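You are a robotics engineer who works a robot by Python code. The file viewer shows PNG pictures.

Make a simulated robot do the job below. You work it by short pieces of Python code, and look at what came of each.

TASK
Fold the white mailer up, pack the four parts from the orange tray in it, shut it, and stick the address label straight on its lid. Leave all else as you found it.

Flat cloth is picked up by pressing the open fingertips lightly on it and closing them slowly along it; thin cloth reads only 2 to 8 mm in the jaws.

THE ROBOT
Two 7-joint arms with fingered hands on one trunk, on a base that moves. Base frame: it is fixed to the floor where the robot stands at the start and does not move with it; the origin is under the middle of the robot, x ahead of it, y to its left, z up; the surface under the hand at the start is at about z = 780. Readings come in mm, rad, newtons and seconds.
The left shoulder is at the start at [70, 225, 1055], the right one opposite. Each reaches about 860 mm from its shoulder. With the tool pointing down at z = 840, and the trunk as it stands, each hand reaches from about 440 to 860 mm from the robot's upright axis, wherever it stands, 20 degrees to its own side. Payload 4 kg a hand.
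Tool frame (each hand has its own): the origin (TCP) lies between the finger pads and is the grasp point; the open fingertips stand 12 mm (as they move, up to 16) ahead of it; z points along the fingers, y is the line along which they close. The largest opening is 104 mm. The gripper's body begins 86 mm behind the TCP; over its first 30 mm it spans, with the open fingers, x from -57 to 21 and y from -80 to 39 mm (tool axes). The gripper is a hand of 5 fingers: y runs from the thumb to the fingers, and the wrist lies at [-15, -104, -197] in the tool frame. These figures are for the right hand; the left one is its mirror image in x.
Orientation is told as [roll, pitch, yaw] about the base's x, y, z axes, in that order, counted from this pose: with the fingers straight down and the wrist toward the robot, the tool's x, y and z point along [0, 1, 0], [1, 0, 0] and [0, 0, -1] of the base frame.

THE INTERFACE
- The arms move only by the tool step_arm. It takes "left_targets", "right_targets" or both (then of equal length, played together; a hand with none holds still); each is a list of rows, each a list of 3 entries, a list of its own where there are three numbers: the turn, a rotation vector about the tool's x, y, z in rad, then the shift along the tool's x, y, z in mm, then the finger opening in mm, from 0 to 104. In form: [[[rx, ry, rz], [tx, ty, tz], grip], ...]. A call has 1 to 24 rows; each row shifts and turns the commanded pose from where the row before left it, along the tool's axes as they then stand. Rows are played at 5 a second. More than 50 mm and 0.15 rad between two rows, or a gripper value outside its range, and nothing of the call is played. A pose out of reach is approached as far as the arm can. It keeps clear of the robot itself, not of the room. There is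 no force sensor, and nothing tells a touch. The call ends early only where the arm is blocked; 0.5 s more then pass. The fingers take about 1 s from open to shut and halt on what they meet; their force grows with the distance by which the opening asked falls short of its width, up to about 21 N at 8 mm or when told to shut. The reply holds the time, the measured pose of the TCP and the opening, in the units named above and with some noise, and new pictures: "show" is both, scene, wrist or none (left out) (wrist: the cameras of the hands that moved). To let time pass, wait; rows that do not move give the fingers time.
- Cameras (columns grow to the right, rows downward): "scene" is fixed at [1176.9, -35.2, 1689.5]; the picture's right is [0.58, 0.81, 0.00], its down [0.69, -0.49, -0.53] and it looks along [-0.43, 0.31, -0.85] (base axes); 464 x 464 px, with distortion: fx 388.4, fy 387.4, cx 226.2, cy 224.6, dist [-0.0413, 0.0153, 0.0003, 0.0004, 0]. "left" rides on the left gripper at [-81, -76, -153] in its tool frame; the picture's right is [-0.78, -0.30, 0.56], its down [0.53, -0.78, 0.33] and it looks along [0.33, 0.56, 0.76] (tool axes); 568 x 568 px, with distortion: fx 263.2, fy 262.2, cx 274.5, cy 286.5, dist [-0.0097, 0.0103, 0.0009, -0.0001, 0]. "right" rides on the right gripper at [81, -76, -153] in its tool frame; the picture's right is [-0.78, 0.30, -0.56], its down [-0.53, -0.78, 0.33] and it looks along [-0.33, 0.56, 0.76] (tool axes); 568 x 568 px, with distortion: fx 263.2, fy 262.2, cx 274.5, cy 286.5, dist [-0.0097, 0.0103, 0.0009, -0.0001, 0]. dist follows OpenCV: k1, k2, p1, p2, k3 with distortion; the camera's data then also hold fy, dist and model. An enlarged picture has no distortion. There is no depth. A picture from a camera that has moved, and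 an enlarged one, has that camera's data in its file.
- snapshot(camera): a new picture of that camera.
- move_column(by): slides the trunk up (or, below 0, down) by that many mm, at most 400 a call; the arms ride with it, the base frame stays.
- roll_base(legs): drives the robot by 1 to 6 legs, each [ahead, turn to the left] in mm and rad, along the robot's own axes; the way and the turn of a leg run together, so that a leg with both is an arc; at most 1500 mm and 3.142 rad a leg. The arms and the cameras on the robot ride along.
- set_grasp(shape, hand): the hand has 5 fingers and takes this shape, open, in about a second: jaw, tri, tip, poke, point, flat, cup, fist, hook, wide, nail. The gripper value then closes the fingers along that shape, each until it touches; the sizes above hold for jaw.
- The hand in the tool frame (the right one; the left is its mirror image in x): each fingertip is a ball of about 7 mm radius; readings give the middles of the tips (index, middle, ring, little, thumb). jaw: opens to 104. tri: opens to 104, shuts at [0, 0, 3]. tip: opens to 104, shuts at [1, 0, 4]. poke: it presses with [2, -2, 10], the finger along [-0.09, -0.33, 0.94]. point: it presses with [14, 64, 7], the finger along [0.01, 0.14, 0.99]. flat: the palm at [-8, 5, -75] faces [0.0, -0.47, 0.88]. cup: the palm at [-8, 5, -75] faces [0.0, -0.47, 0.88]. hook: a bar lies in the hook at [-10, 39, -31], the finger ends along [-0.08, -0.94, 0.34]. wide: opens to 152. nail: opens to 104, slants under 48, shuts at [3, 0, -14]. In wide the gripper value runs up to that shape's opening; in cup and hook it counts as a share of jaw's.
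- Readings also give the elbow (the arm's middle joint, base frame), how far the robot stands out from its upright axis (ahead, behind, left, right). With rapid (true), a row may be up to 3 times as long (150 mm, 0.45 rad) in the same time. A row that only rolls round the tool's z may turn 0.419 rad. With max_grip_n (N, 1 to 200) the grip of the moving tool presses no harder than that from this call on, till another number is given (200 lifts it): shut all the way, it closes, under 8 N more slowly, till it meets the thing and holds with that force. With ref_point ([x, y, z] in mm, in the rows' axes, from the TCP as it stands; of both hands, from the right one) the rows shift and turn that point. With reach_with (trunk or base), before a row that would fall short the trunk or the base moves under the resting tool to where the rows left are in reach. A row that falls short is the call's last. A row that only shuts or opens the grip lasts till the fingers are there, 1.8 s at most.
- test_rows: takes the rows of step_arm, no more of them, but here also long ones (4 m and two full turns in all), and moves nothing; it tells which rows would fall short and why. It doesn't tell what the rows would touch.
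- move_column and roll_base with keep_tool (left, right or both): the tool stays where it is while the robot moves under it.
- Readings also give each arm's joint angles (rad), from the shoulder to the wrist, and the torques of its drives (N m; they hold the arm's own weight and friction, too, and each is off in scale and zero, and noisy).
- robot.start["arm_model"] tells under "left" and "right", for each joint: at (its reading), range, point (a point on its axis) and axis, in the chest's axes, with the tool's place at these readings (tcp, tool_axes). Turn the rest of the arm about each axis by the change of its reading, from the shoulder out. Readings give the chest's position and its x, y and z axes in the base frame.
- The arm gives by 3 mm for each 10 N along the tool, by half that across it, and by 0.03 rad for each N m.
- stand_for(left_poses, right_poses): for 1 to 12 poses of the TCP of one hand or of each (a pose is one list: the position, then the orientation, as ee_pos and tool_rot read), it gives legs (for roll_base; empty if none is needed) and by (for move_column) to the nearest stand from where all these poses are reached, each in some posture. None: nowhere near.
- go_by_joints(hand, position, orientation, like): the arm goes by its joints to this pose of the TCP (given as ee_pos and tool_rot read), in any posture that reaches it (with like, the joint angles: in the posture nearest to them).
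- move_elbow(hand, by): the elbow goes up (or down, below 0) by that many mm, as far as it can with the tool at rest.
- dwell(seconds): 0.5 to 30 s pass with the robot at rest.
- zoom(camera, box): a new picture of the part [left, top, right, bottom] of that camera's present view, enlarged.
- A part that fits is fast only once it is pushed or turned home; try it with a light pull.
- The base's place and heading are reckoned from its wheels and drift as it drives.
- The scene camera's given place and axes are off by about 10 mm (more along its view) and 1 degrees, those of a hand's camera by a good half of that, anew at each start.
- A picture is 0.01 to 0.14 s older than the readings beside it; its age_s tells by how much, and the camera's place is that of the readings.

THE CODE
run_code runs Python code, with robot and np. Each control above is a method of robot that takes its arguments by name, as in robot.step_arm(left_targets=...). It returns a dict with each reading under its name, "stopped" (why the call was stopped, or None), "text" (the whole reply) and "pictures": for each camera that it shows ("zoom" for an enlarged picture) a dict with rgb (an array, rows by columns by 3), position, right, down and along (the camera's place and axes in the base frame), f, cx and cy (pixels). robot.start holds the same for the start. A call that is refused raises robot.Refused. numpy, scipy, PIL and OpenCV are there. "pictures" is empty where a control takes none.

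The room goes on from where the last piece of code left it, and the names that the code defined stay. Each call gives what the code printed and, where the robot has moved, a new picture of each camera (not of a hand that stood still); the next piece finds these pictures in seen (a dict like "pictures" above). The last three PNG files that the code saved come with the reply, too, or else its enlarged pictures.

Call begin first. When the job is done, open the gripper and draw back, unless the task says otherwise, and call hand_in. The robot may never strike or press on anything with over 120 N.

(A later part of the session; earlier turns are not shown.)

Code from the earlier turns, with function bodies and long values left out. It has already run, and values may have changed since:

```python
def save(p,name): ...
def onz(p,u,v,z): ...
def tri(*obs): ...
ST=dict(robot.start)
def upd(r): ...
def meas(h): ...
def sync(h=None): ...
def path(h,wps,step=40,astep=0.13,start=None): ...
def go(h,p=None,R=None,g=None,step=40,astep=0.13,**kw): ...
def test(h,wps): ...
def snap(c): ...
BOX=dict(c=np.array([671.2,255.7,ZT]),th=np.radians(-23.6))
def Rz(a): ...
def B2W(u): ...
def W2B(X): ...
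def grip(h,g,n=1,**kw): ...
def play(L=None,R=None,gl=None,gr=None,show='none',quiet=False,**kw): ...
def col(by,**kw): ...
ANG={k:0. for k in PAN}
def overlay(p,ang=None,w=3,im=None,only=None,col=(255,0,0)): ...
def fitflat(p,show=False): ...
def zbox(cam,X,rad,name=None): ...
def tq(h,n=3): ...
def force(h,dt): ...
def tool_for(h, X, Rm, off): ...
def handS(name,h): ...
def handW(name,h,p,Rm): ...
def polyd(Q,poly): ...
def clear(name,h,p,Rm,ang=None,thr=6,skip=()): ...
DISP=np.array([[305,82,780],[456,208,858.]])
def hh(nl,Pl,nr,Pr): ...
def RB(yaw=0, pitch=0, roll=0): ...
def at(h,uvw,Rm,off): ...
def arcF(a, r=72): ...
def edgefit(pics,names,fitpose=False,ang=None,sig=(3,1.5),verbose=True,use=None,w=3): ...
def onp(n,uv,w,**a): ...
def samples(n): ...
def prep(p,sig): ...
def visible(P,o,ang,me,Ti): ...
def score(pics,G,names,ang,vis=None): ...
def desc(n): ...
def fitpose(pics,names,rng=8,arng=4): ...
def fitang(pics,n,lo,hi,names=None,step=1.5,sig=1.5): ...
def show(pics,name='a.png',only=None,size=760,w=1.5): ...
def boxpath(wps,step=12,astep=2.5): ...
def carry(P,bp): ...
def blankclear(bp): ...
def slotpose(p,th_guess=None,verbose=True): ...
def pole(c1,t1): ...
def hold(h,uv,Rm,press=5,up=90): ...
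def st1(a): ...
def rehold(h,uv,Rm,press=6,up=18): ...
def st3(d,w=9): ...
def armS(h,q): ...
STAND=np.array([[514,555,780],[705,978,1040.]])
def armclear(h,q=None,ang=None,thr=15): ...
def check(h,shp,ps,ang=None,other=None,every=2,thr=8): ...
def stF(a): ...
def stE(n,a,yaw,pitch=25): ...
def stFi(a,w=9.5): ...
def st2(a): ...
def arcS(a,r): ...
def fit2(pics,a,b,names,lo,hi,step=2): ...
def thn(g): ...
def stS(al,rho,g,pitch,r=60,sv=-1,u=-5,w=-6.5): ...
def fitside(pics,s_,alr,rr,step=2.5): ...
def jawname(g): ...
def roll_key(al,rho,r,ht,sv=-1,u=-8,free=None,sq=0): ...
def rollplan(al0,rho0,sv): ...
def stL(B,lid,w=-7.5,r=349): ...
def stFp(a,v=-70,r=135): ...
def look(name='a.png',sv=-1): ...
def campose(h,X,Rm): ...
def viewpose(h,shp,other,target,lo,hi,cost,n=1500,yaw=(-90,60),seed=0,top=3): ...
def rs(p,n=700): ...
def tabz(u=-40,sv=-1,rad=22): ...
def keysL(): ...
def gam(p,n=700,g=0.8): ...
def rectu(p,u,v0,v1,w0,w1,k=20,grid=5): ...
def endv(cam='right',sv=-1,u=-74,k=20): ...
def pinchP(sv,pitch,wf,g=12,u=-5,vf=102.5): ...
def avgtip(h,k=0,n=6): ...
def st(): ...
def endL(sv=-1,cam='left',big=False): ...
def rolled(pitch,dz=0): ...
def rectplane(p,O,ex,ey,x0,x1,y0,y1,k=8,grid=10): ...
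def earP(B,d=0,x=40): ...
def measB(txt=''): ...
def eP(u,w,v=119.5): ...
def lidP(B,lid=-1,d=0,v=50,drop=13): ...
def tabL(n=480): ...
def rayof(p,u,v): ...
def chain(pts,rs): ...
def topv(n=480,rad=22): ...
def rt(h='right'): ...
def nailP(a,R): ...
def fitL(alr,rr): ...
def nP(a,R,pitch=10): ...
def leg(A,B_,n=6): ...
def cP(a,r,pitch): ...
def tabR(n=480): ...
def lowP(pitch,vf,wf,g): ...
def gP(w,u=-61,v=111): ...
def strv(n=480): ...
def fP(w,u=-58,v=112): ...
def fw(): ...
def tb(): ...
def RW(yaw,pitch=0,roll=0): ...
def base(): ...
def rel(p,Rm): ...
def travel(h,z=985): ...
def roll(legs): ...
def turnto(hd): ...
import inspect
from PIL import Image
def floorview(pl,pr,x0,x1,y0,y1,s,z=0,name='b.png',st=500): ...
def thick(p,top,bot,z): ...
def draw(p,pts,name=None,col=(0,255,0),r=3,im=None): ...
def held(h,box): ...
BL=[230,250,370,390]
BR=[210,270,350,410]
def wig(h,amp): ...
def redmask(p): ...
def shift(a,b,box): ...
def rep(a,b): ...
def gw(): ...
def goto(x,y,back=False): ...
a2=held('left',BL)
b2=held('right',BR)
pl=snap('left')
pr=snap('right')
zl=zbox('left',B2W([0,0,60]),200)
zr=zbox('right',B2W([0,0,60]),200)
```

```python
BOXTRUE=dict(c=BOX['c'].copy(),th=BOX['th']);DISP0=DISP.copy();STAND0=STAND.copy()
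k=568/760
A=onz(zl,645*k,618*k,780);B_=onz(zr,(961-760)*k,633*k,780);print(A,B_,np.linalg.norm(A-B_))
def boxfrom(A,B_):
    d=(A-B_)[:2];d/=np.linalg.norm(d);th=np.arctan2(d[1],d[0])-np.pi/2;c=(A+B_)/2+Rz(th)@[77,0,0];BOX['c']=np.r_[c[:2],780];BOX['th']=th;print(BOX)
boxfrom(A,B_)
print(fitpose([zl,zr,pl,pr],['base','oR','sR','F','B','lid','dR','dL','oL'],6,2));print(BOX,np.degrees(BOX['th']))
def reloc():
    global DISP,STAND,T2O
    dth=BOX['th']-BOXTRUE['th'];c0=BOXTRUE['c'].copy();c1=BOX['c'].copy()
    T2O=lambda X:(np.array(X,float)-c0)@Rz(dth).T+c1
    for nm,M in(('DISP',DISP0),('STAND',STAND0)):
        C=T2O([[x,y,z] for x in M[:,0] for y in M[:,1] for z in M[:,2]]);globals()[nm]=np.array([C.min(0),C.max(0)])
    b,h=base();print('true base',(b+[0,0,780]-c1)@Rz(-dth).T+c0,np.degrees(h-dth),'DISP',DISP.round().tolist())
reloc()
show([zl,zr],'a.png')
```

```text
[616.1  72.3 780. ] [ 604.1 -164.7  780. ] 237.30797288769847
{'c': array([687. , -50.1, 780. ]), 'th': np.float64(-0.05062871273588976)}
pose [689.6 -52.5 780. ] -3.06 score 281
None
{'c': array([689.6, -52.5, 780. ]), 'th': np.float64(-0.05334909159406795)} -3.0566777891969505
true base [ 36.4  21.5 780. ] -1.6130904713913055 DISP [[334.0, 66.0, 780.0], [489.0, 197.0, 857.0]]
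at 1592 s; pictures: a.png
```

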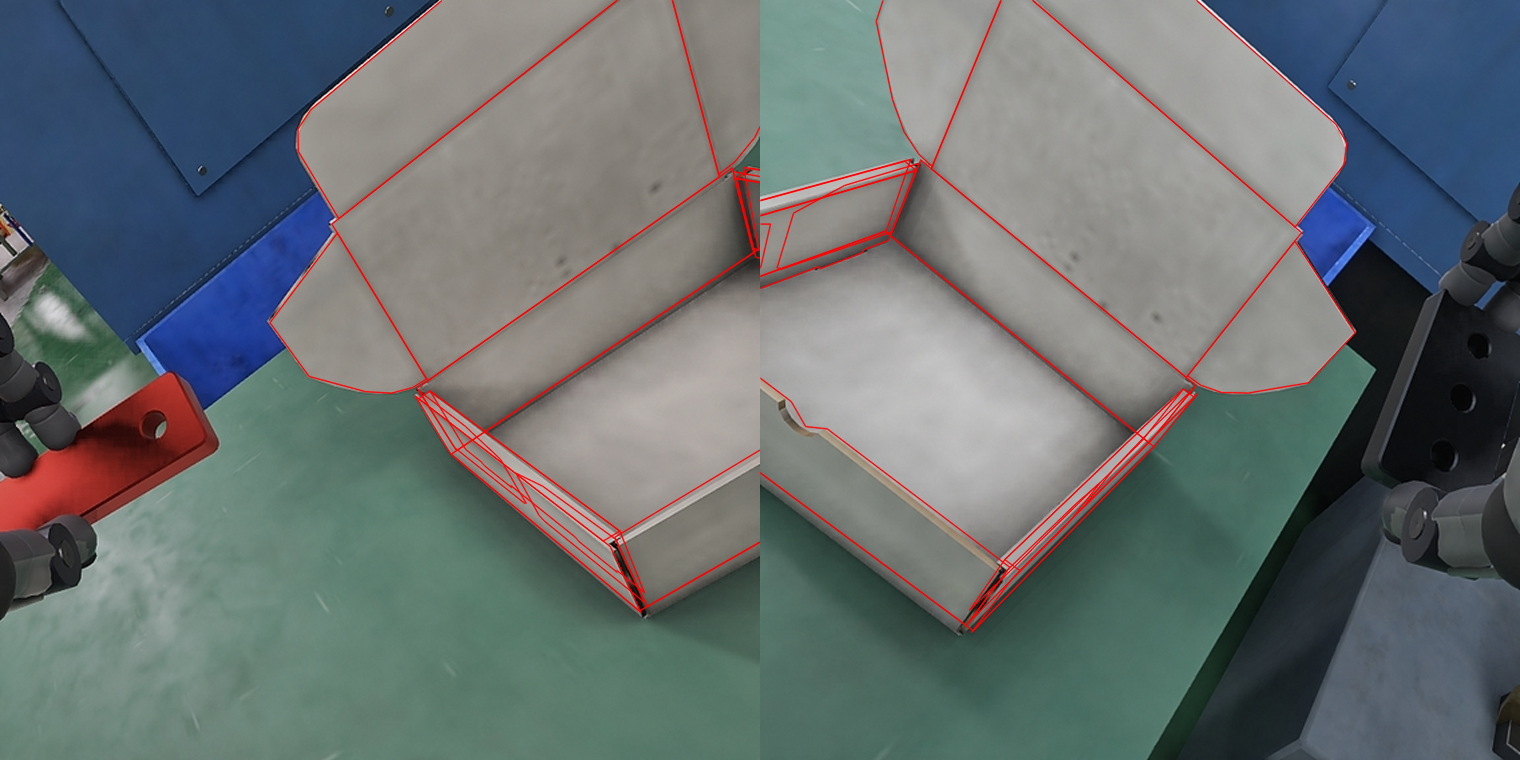

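```python
BOX['c']=np.array([688.5,-51.8,780.])
for h,shp,v in(('left','jaw36',35),('right','jaw67',-62)):
    for yaw in([0,-15] if h=='left' else[0,15]):
        for pitch in(0,8,15,22):
            ok=[]
            for u in range(-50,60,2):
                c=[x for x in clear(shp,h,B2W([u,v,14+pitch*0.35]),RB(yaw,pitch),thr=4,skip=('base',)) if x[1]!='table']
                if not c: ok.append(u)
            print(h,yaw,pitch,(ok[0],ok[-1]) if ok else None)
```

```text
left 0 0 (-26, 20)
left 0 8 (-16, 26)
left 0 15 (-10, 32)
left 0 22 (0, 36)
left -15 0 (-24, 20)
left -15 8 (-16, 24)
left -15 15 (-10, 30)
left -15 22 (0, 34)
right 0 0 None
right 0 8 None
right 0 15 None
right 0 22 None
right 15 0 (-20, 12)
right 15 8 (-14, 16)
right 15 15 (-6, 20)
right 15 22 None
at 1592 s; pictures: none, as the robot has not moved
```

```python
Rl=RB(0,8)
wl=[(B2W([-60,60,230]),Rl),(B2W([5,38,130]),Rl),(B2W([20,38,90]),Rl),(B2W([22,38,24]),Rl)]
L=path('left',wl,step=25,astep=0.1)
check('left','jaw36',L,other='jaw67')
print(test('left',wl))
Rr=RB(8,2)
wr=[(B2W([-60,-70,230]),Rr),(B2W([0,-55,130]),Rr),(B2W([4,-55,24]),Rr)]
R=path('right',wr,step=25,astep=0.1)
check('right','jaw67',R)
print(test('right',wr))
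```

```text
19 [712.5 -15.  804. ] [('thumb', 'base', 8)]
checked 20 q end [ 0.6 -0.1 -0.8  0.8 -0.2 -0.7  0.9]
every row is in reach
left fingertips at the last pose, as now bent (base frame): [[730.0, -25.0, 802.0], [732.0, -7.0, 802.0], [702.0, 11.0, 866.0], [702.0, 23.0, 871.0], [697.0, -14.0, 797.0]]
checked 17 q end [ 0.5  0.2 -0.7  1.1  0.1 -0.8  0.6]
every row is in reach
right fingertips at the last pose, as now bent (base frame): [[724.0, -94.0, 799.0], [725.0, -111.0, 799.0], [688.0, -131.0, 867.0], [687.0, -144.0, 872.0], [656.0, -109.0, 797.0]]
at 1592 s; pictures: scene
```

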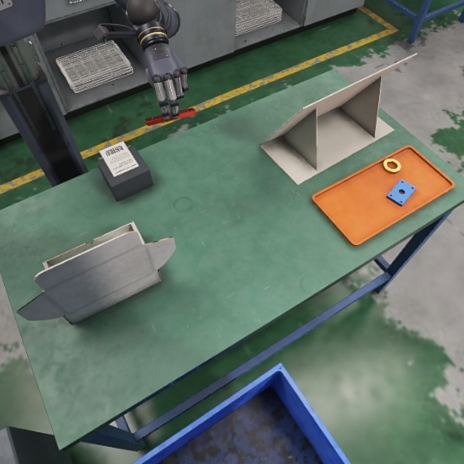

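```python
play(L=path('left',wl[:2],step=25,astep=0.1))
pl=snap('left');pr=snap('right')
fitpose([pl,pr],['base','oR','sR','F','B','lid','dR','dL','oL'],4,1.5)
show([pl,pr],'a.png')
```

```text
left pos [698.6 -13.7 908.7] err [ 3.1  0.4 -1.3] aerr 0.005 grip 22.0 q [ 0.6  0.  -0.9  1.3 -0.1 -1.1  0.8]
pose [691.1 -46.5 780. ] -4.91 score 130
at 1595 s; pictures: scene, left, a.png
```

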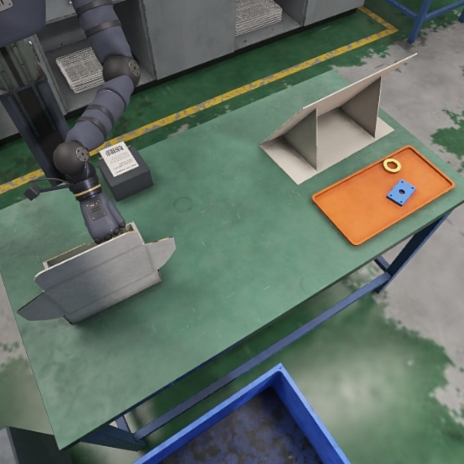

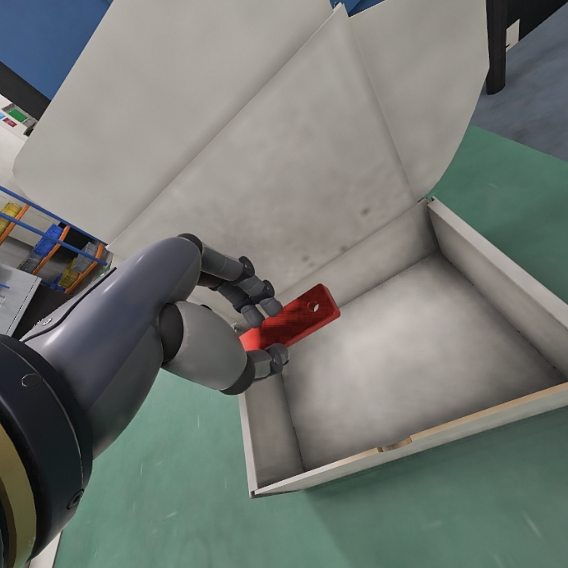

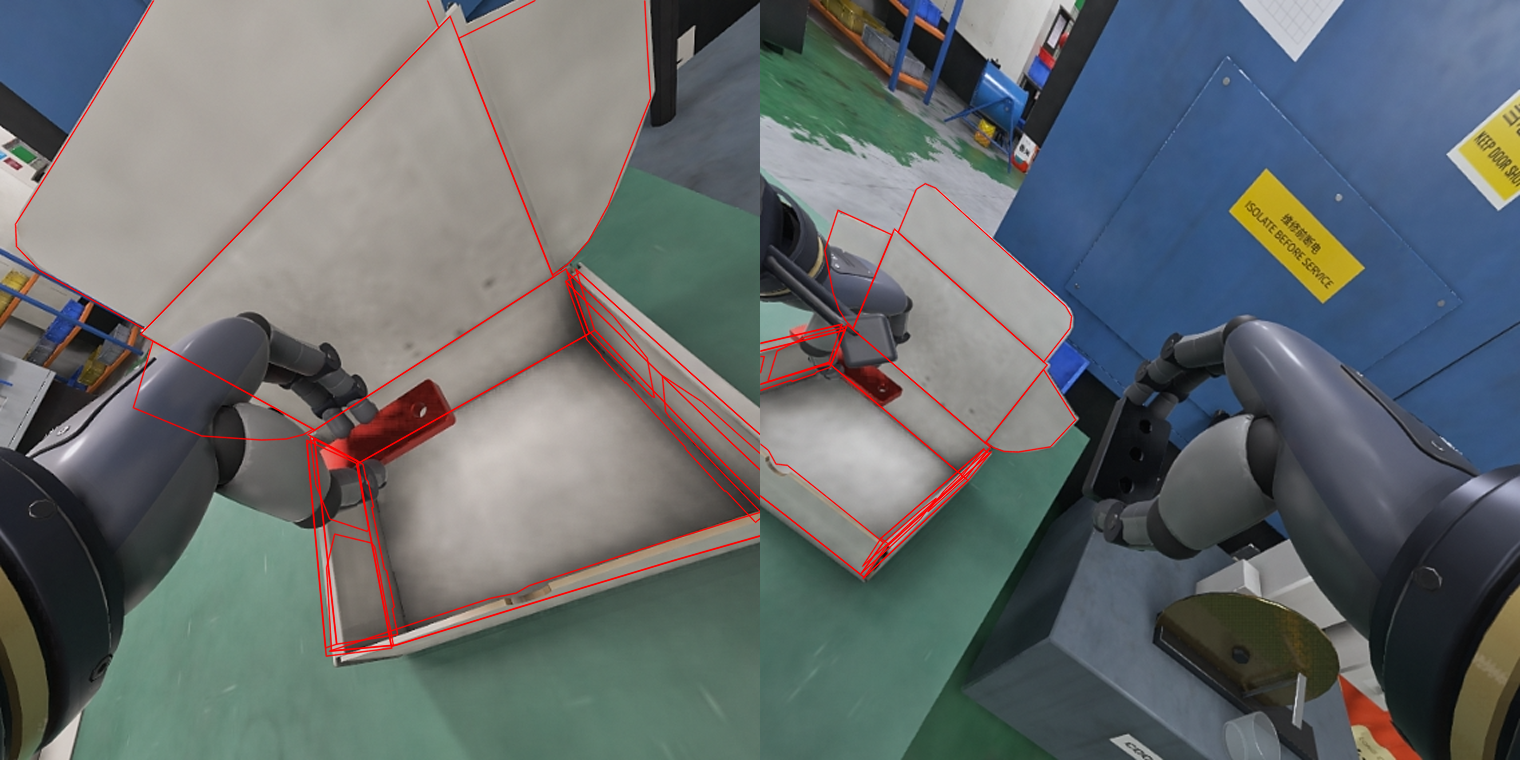

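```python
BOX['c']=np.array([688.5,-51.8,780.]);BOX['th']=np.radians(-3.06)
show([pl],'a.png',only=['base','F','B','sL','sR','lid'],size=1100)
```

```text
at 1595 s; pictures: a.png
```

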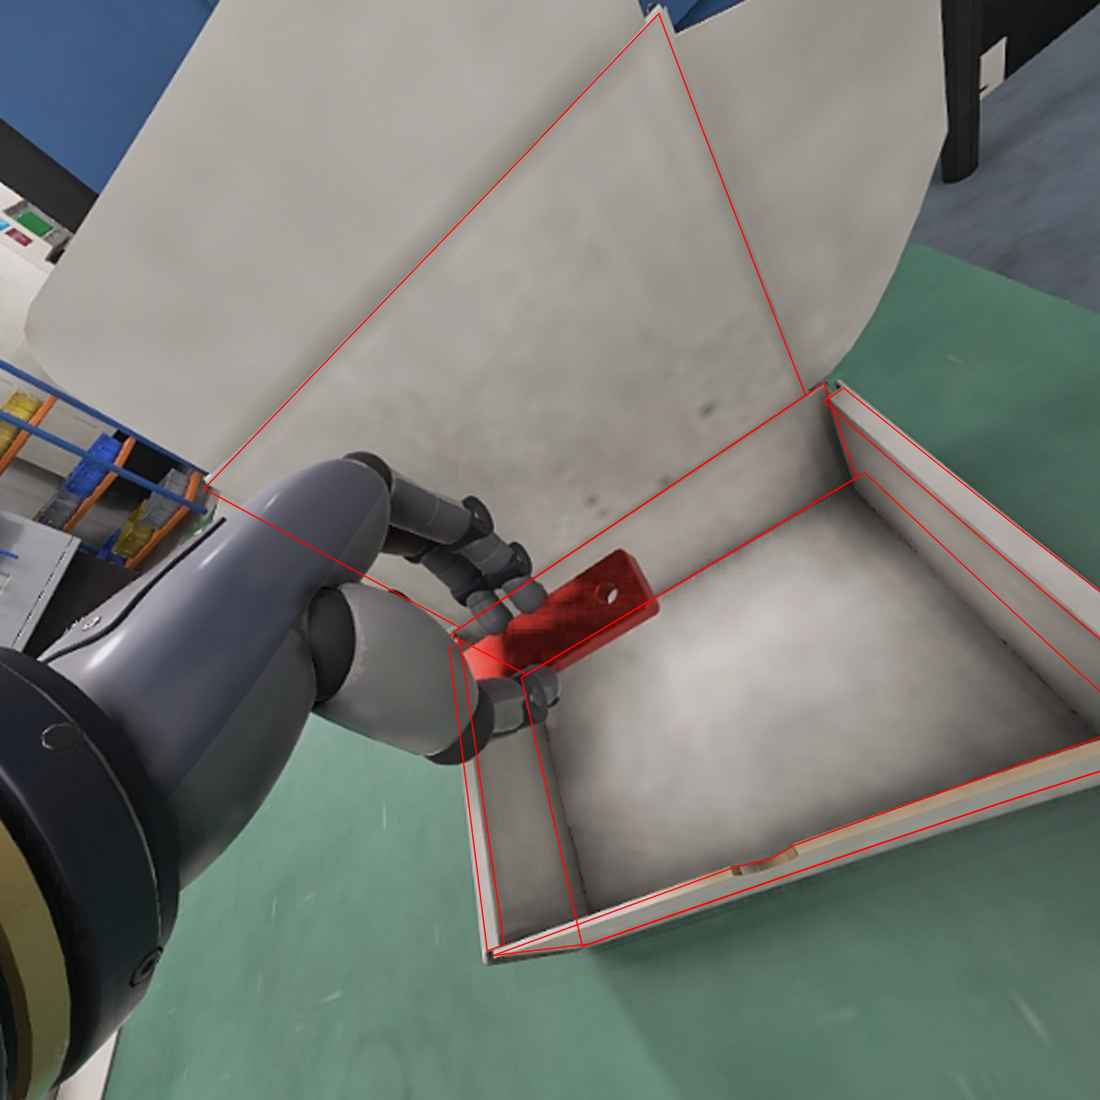

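```python
play(L=path('left',[(B2W([18,38,90]),Rl),(B2W([19,38,26]),Rl)],step=20))
t0=tq('left',4)
for w in[21,18.5,17]:
    go('left',B2W([19,38,w]),quiet=True);f=force('left',tq('left',3)-t0);print(w,W2B(meas('left')[0]).round(1),np.round(f,1))
    if f[2]<-2: break
grip('left',30,quiet=True);grip('left',42)
go('left',B2W([17,38,45]),step=10)
save(snap('left'),'a.png')
```

```text
left pos [711.3 -14.8 805.1] err [ 1.8  0.1 -0.9] aerr 0.001 grip 5.9 q [ 0.7 -0.  -1.   0.8 -0.1 -0.8  1. ]
21 [21.  37.8 24.7] [ 1.4  0.1 -5.8]
left pos [714.3 -17.2 807.8] err [ 4.8 -2.3  6.8] aerr 0.007 grip 42.8 q [ 0.7 -0.  -1.   0.8 -0.1 -0.8  1.1]
left pos [708.9 -14.4 823. ] err [ 1.4  0.4 -2. ] aerr 0.005 grip 44.1 q [ 0.7  0.  -1.   0.9 -0.1 -0.8  1. ]
at 1606 s; pictures: scene, left, a.png
```

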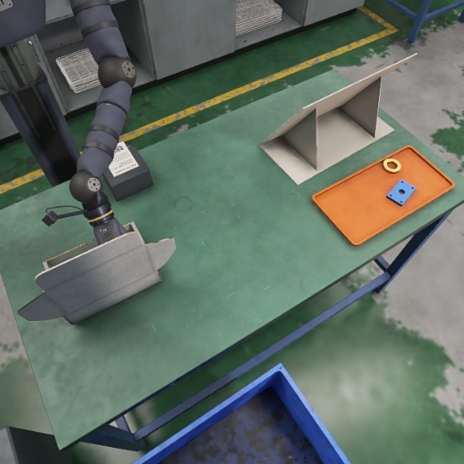

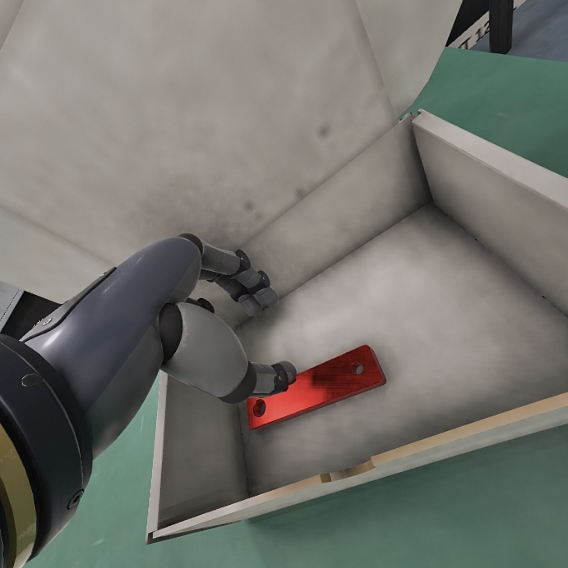

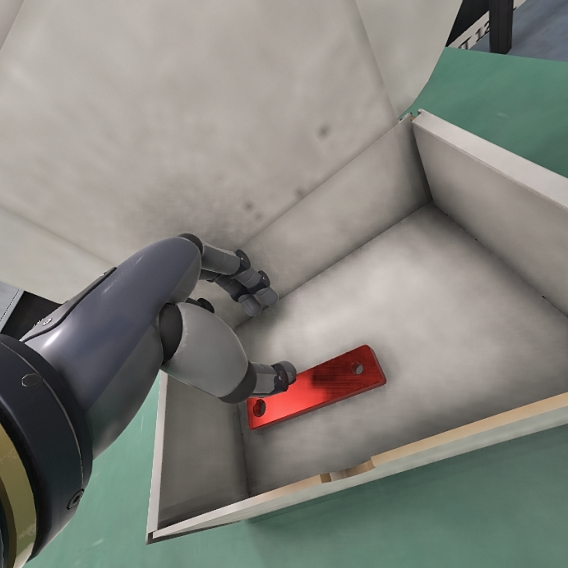

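```python
pl=snap('left');print('red',[W2B(onz(pl,*a,792.3)).round() for a in[(248,399),(366,345),(384,381),(252,430)]])
play(L=path('left',[(B2W([5,38,130]),Rl),(B2W([-60,60,230]),Rl),travel('left',1100)],step=35,astep=0.12),quiet=True)
gw()
play(R=path('right',wr[:2],step=18,astep=0.08));gw()
pr=snap('right')
show([pr],'a.png',only=['base','F','B','sL','sR','lid'],size=900)
```

```text
red [array([-5., 91., 12.]), array([-11., -15.,  12.]), array([-36., -15.,  12.]), array([-29.,  92.,  12.])]
   grip 41.8 51.9
right pos [ 688.4 -107.9  908. ] err [ 2.8 -1.2 -2. ] aerr 0.007 grip 51.8 q [ 0.5  0.2 -0.6  1.5  0.2 -1.2  0.5]
   grip 41.8 51.8
at 1613 s; pictures: scene, right, left, a.png
```

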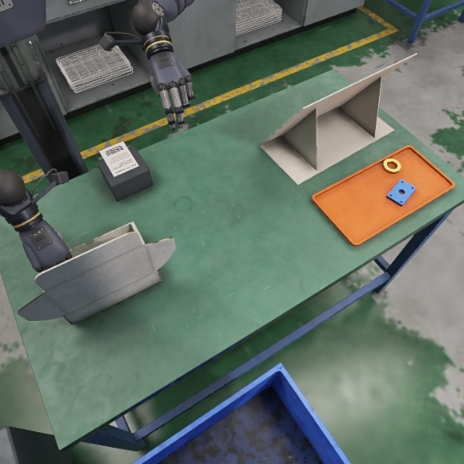

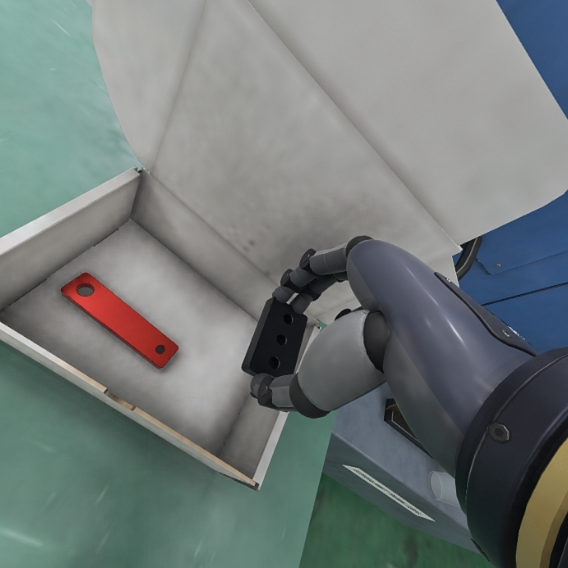

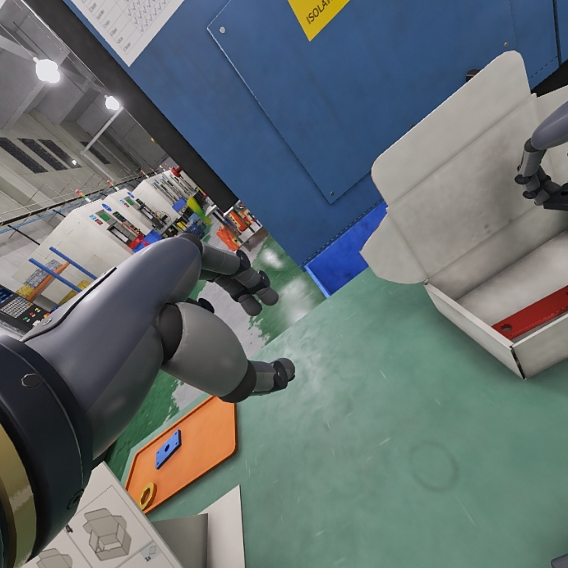

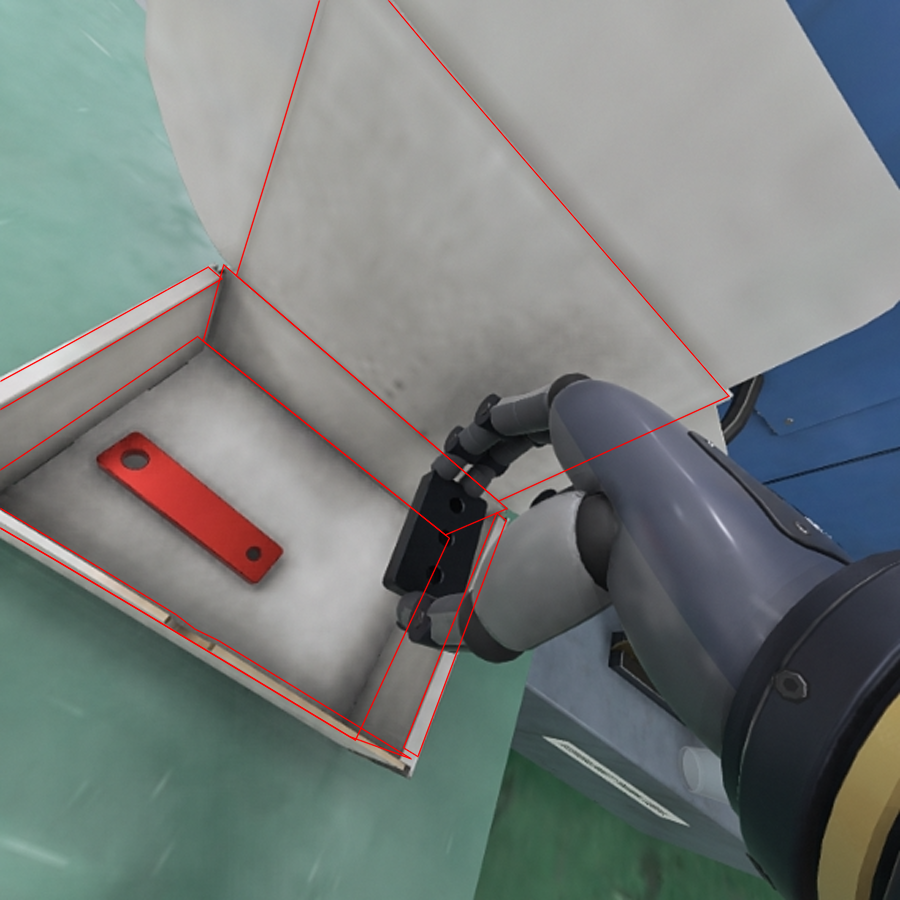

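```python
play(R=path('right',[(B2W([0,-55,26]),Rr)],step=12));gw()
t0=tq('right',4)
for w in[21,18.5,16.5,15]:
    go('right',B2W([0,-55,w]),quiet=True);f=force('right',tq('right',3)-t0);print(w,W2B(meas('right')[0]).round(1),np.round(f,1),ST['right_grip_width'])
    if f[2]<-2: break
grip('right',62,quiet=True);grip('right',72)
go('right',B2W([0,-55,50]),step=10)
save(snap('right'),'a.png')
```

```text
right pos [ 688.2 -105.6  803.3] err [ 2.6  1.1 -2.7] aerr 0.007 grip 51.7 q [ 0.5  0.2 -0.7  1.1  0.1 -0.8  0.6]
   grip 41.8 51.7
21 [  2.5 -54.2  18.8] [0.1 0.1 0. ] 51.7
18.5 [  2.2 -55.4  16.4] [ 0.9  0.5 -0.7] 51.7
16.5 [  3.1 -55.9  14.9] [-0.1  0.3 -2.5] 51.4
right pos [ 687.8 -107.2  795.8] err [ 2.2 -0.5 -0.7] aerr 0.008 grip 72.4 q [ 0.5  0.2 -0.7  1.1  0.1 -0.8  0.6]
right pos [ 687.3 -105.8  828.1] err [ 1.7  0.9 -1.9] aerr 0.006 grip 71.8 q [ 0.5  0.2 -0.7  1.2  0.1 -0.9  0.6]
at 1627 s; pictures: scene, right, a.png
```

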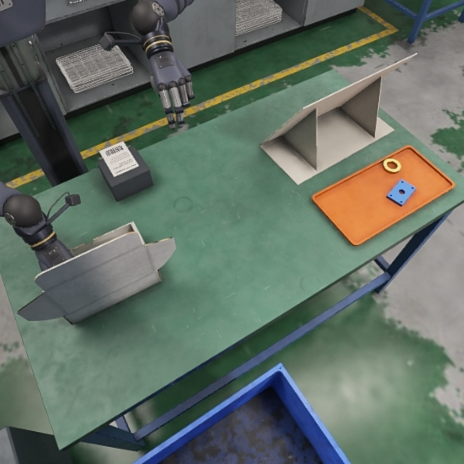

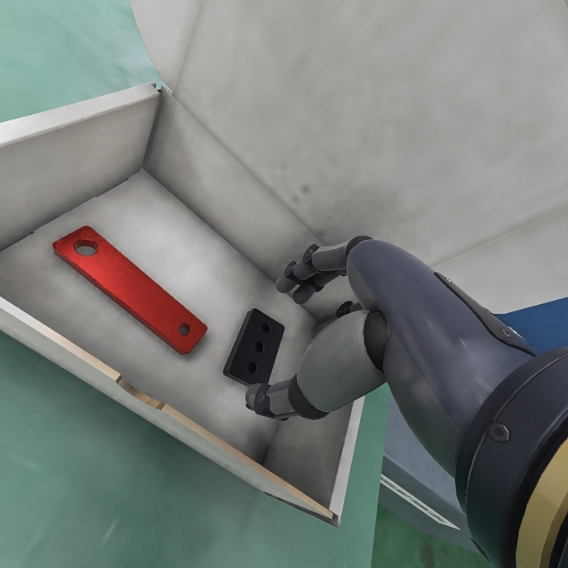

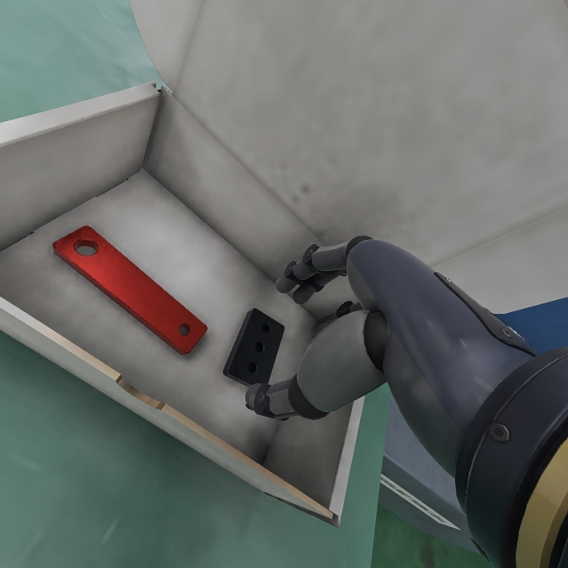

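```python
pr=snap('right')
print('red',[W2B(onz(pr,*a,792.3)).round() for a in[(84,226),(208,326),(184,352),(52,244)]])
print('blk',[W2B(onz(pr,*a,794.8)).round() for a in[(255,308),(286,326),(231,372)]])
play(R=path('right',[(B2W([0,-55,130]),Rr),(B2W([-60,-70,230]),Rr),travel('right',1100)],step=35,astep=0.12),quiet=True)
Rl=RB(-3,1)
wl=[(B2W([-60,60,230]),Rl),(B2W([-19,38,130]),Rl),(B2W([-21,38,20]),Rl)]
L=path('left',wl,step=30,astep=0.12);check('left','jaw43',L,thr=5)
```

```text
red [array([-7., 93., 12.]), array([-11., -15.,  12.]), array([-37., -12.,  12.]), array([-29.,  94.,  12.])]
blk [array([ 26., -39.,  15.]), array([ 32., -73.,  15.]), array([-30., -49.,  15.])]
checked 17 q end [ 0.7  0.1 -1.1  1.   0.1 -0.9  1. ]
at 1630 s; pictures: scene, right
```

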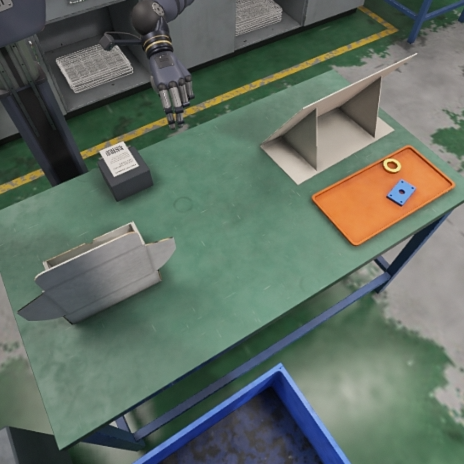

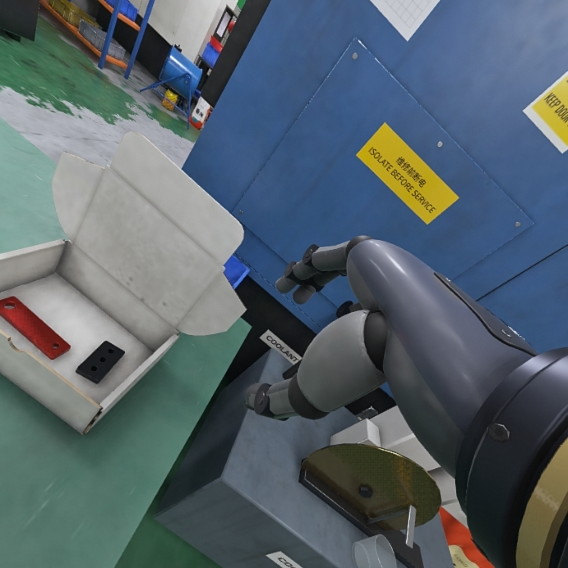

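```python
play(L=path('left',[(B2W([-60,60,230]),Rl),(B2W([-21,38,130]),Rl),(B2W([-23,38,40]),Rl)],step=30,astep=0.12),gl=44,quiet=True)
print(W2B(meas('left')[0]))
go('left',B2W([-23,38,18.5]),step=10,quiet=True);print(W2B(meas('left')[0]))
grip('left',31,quiet=True)
go('left',B2W([17,38,18.5]),RB(0,2),step=8,quiet=True);print(W2B(meas('left')[0]))
grip('left',40,quiet=True)
go('left',B2W([10,38,42]),step=12,quiet=True)
pl=snap('left');save(pl,'a.png')
```

```text
[-20.7  36.5  38.3]
[-20.6  39.1  17. ]
[17.5 38.9 18.6]
at 1640 s; pictures: scene, left, a.png
```

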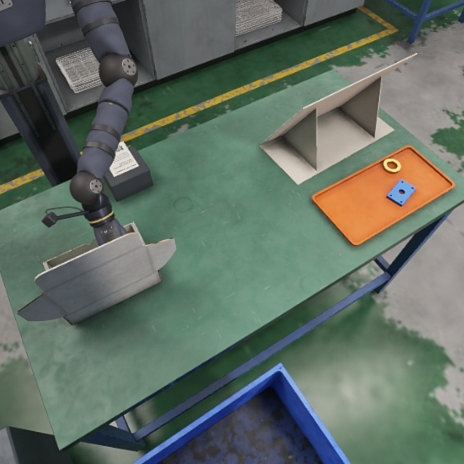

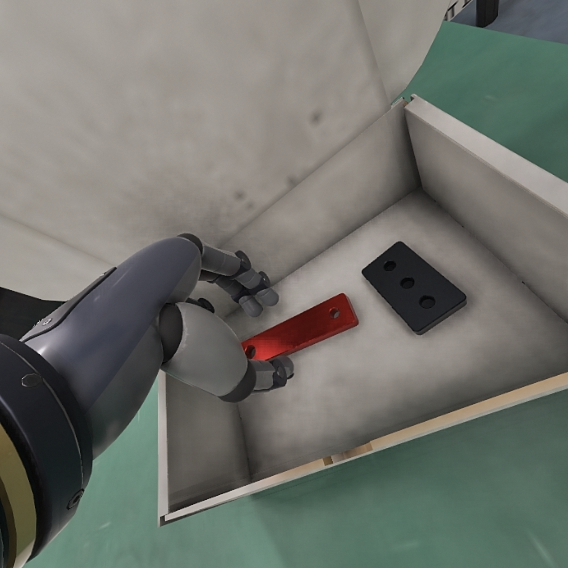

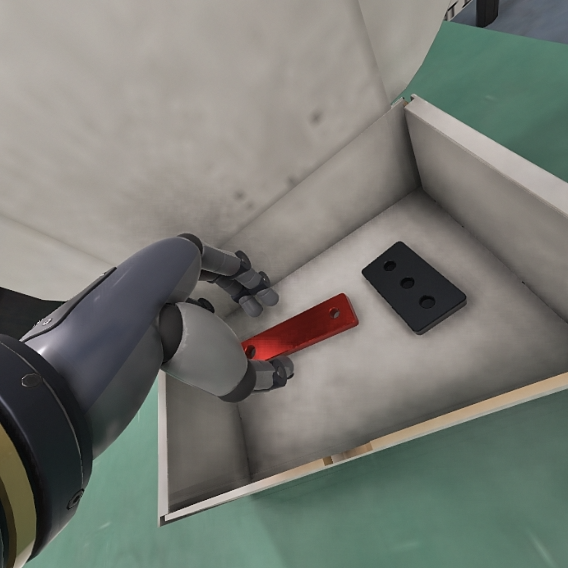

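```python
Rl=RB(0,4)
wl=[(B2W([-23,38,42]),Rl),(B2W([-23,38,19]),Rl),(B2W([19,38,19]),RB(0,6)),(B2W([4,30,19.5]),Rl),(B2W([4,-15,19]),RB(-3,2)),(B2W([6,-37,19]),RB(-3,2)),(B2W([0,-15,30]),RB(-3,2)),(B2W([-5,20,110]),RB(-3,2))]
L=path('left',wl,step=9);check('left','jaw9',L,thr=3)
grip('left',6,quiet=True)
play(L=L)
pl=snap('left');show([pl],'a.png',only=['base','F','B','sL','sR','lid'],size=900)
```

```text
checked 36 q end [ 0.8  0.1 -1.1  1.2  0.2 -1.1  1. ]
left pos [686.1 -30.9 889.3] err [ 1.5  0.7 -0.7] aerr 0.000 grip 6.9 q [ 1.   0.1 -1.4  1.2  0.4 -1.   1.2]
at 1649 s; pictures: scene, left, a.png
```

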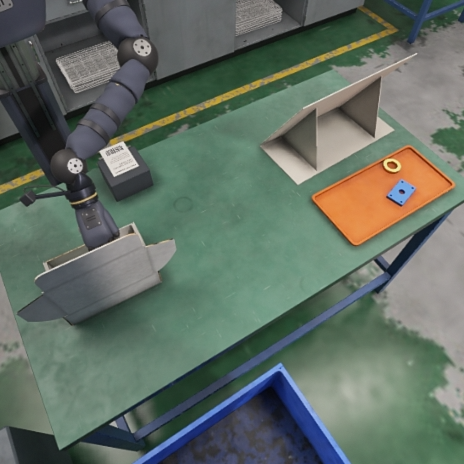

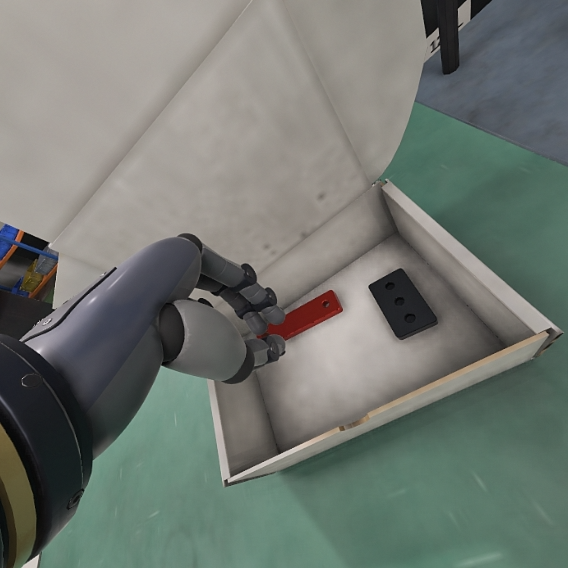

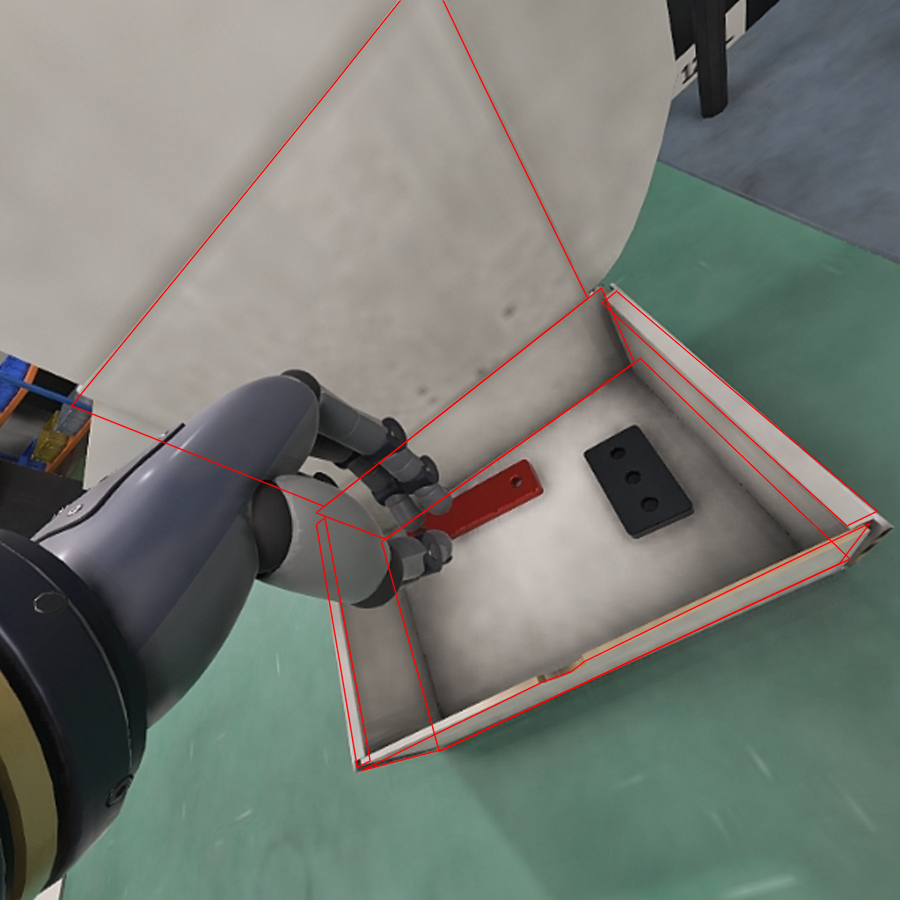

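```python
print('red',[W2B(onz(pl,*a,792.3)).round() for a in[(332,290),(343,309)]],'blk',[W2B(onz(pl,*a,794.8)).round() for a in[(368,286),(402,268),(437,318),(399,338)]])
play(L=path('left',[(B2W([-60,60,230]),RB(0,4)),travel('left',1115)],step=35,astep=0.12),R=path('right',[travel('right',1115)]),gl=104,gr=104,max_grip_n=200)
print(ST['stands out'],ST['left_elbow'],ST['right_elbow'],ST['chest position'])
reloc()
for h in('left','right'):
    dz=1075-ST[h+'_elbow'][2]
    if abs(dz)>15: upd(robot.move_elbow(hand=h,by=float(dz)))
sync();print(ST['stands out'],ST['left_elbow'],ST['right_elbow'])
```

```text
red [array([ 54., -21.,  12.]), array([ 28., -21.,  12.])] blk [array([ 33., -55.,  15.]), array([ 29., -90.,  15.]), array([-27., -84.,  15.]), array([-25., -50.,  15.])]
left pos [ 594.3  234.5 1114.6] err [ 3.9  0.5 -0.4] aerr 0.006 grip 98.2 q [ 1.   1.3 -1.2  2.3  0.3 -0.9  1.2]
right pos [ 594.5 -234.8 1114.3] err [ 2.7  1.2 -0.7] aerr 0.001 grip 97.3 q [ 0.2  0.8 -0.2  2.3  0.5 -1.1  0.5]
[590.0, 270.0, 606.0, 532.0] [239.5, 534.3, 1277.4] [204.8, -455.8, 1103.3] [72.0, -2.9, 1333.6]
true base [ 37.4  20.7 780. ] -1.6097682605882562 DISP [[333.0, 67.0, 780.0], [488.0, 198.0, 857.0]]
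[590.0, 270.0, 507.0, 490.0] [204.9, 427.8, 1081.7] [203.1, -415.7, 1069.3]
at 1657 s; pictures: scene, right, left
```

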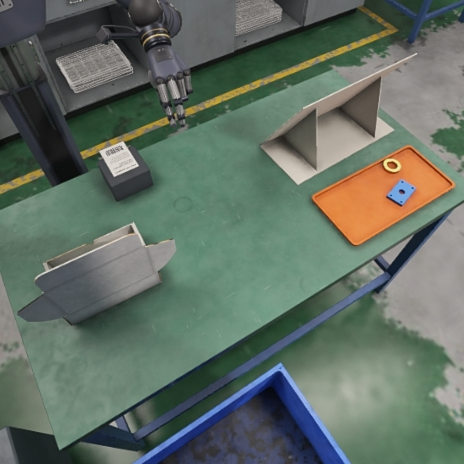

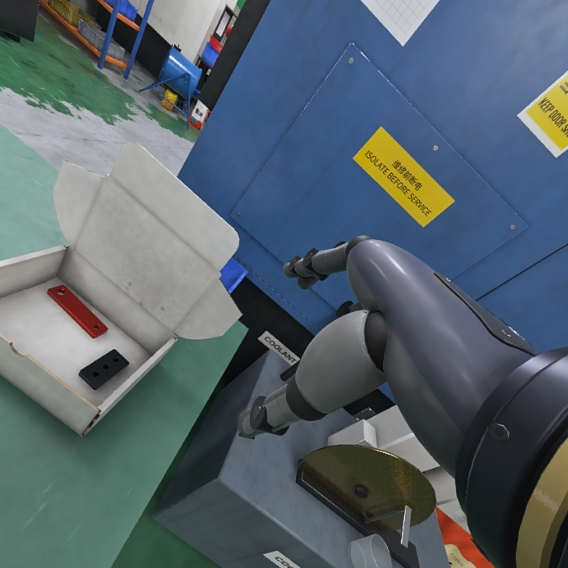

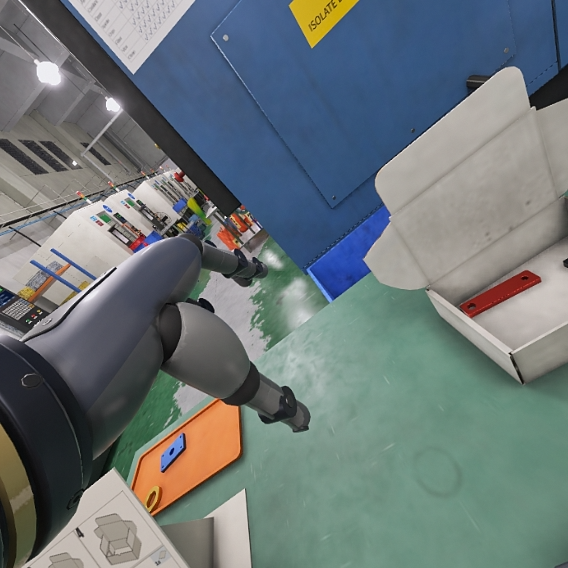

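```python
roll([[-160,0]])
goto(*T2O([-107,1620,780])[:2])
s1=snap('scene')
goto(*T2O([1394,1620,780])[:2])
roll([turnto(-90+np.degrees(BOX['th']-BOXTRUE['th']))])
pl=snap('left');pr=snap('right');save(s1,'a.png')
```

```text
[-91.8, -2.9, 0.003] None []
[-90.7, 1.4, 1.607] None []
   grip 98.2 97.3
[-152.5, 1587.8, 1.619] None []
   grip 98.2 97.3
[-151.6, 1585.9, 0.012] None []
   grip 98.2 97.3
[1376.6, 1610.7, 0.031] None []
   grip 98.2 97.3
[1379.8, 1606.9, -1.521] None []
at 1694 s; pictures: scene, right, left, a.png
```

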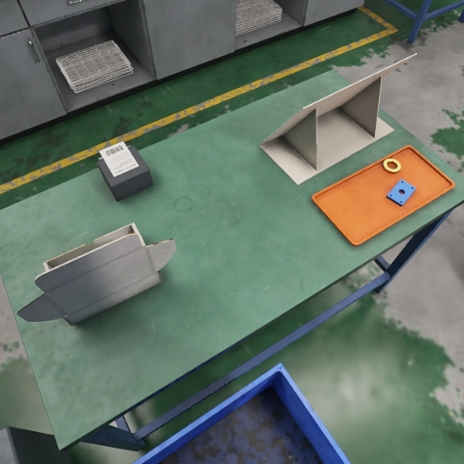

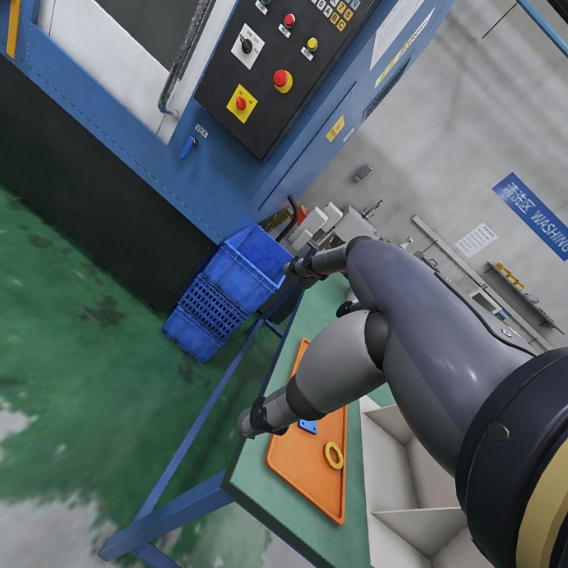

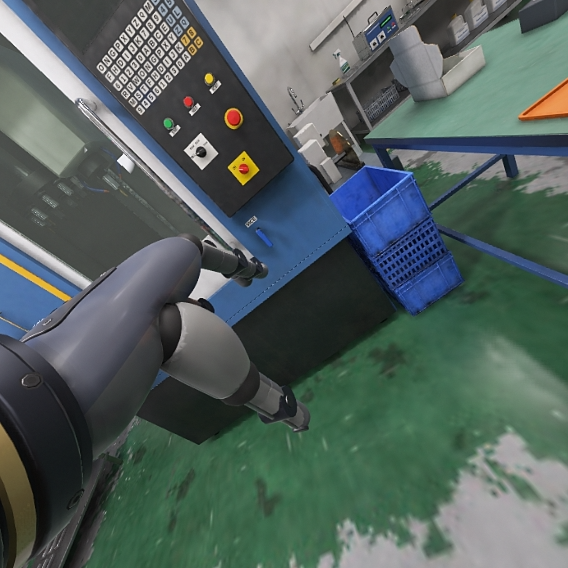

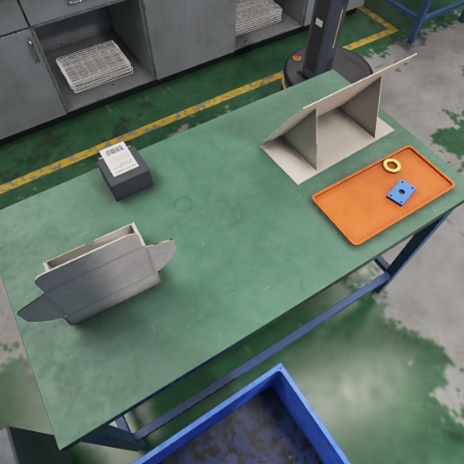

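```python
E,er=tri((pl,234,118),(pr,281,77));print('estop',E,er,'(before 1489,309)')
print('ring',onz(pr,334,454,794),'(before 807,834)')
b,h=base();print(b,np.degrees(h),'estop ahead/left',(Rz(-h)@(E-b)).round())
```

```text
estop [1513.7  354.7 1259.9] [2.9, 2.9] (before 1489,309)
ring [814.7 835.3 794. ] (before 807,834)
[1379.8 1606.9    0. ] -87.1468806393982 estop ahead/left [1257.   71. 1260.]
at 1694 s; pictures: none, as the robot has not moved
```

```python
roll([[530,0]]);roll([turnto(-150)])
col(-150)
pl=snap('left');pr=snap('right')
floorview(pl,pr,650,1100,380,1060,1.0,z=794,st=100)
print(base())
```

```text
[1402.9, 1091.4, -1.53] None []
[1399.2, 1090.8, -2.627] None []
chest [1401.9, 1090.6, 1182.8]
(array([1399.2, 1090.8,    0. ]), -2.627)
at 1708 s; pictures: scene, right, left, b.png
```

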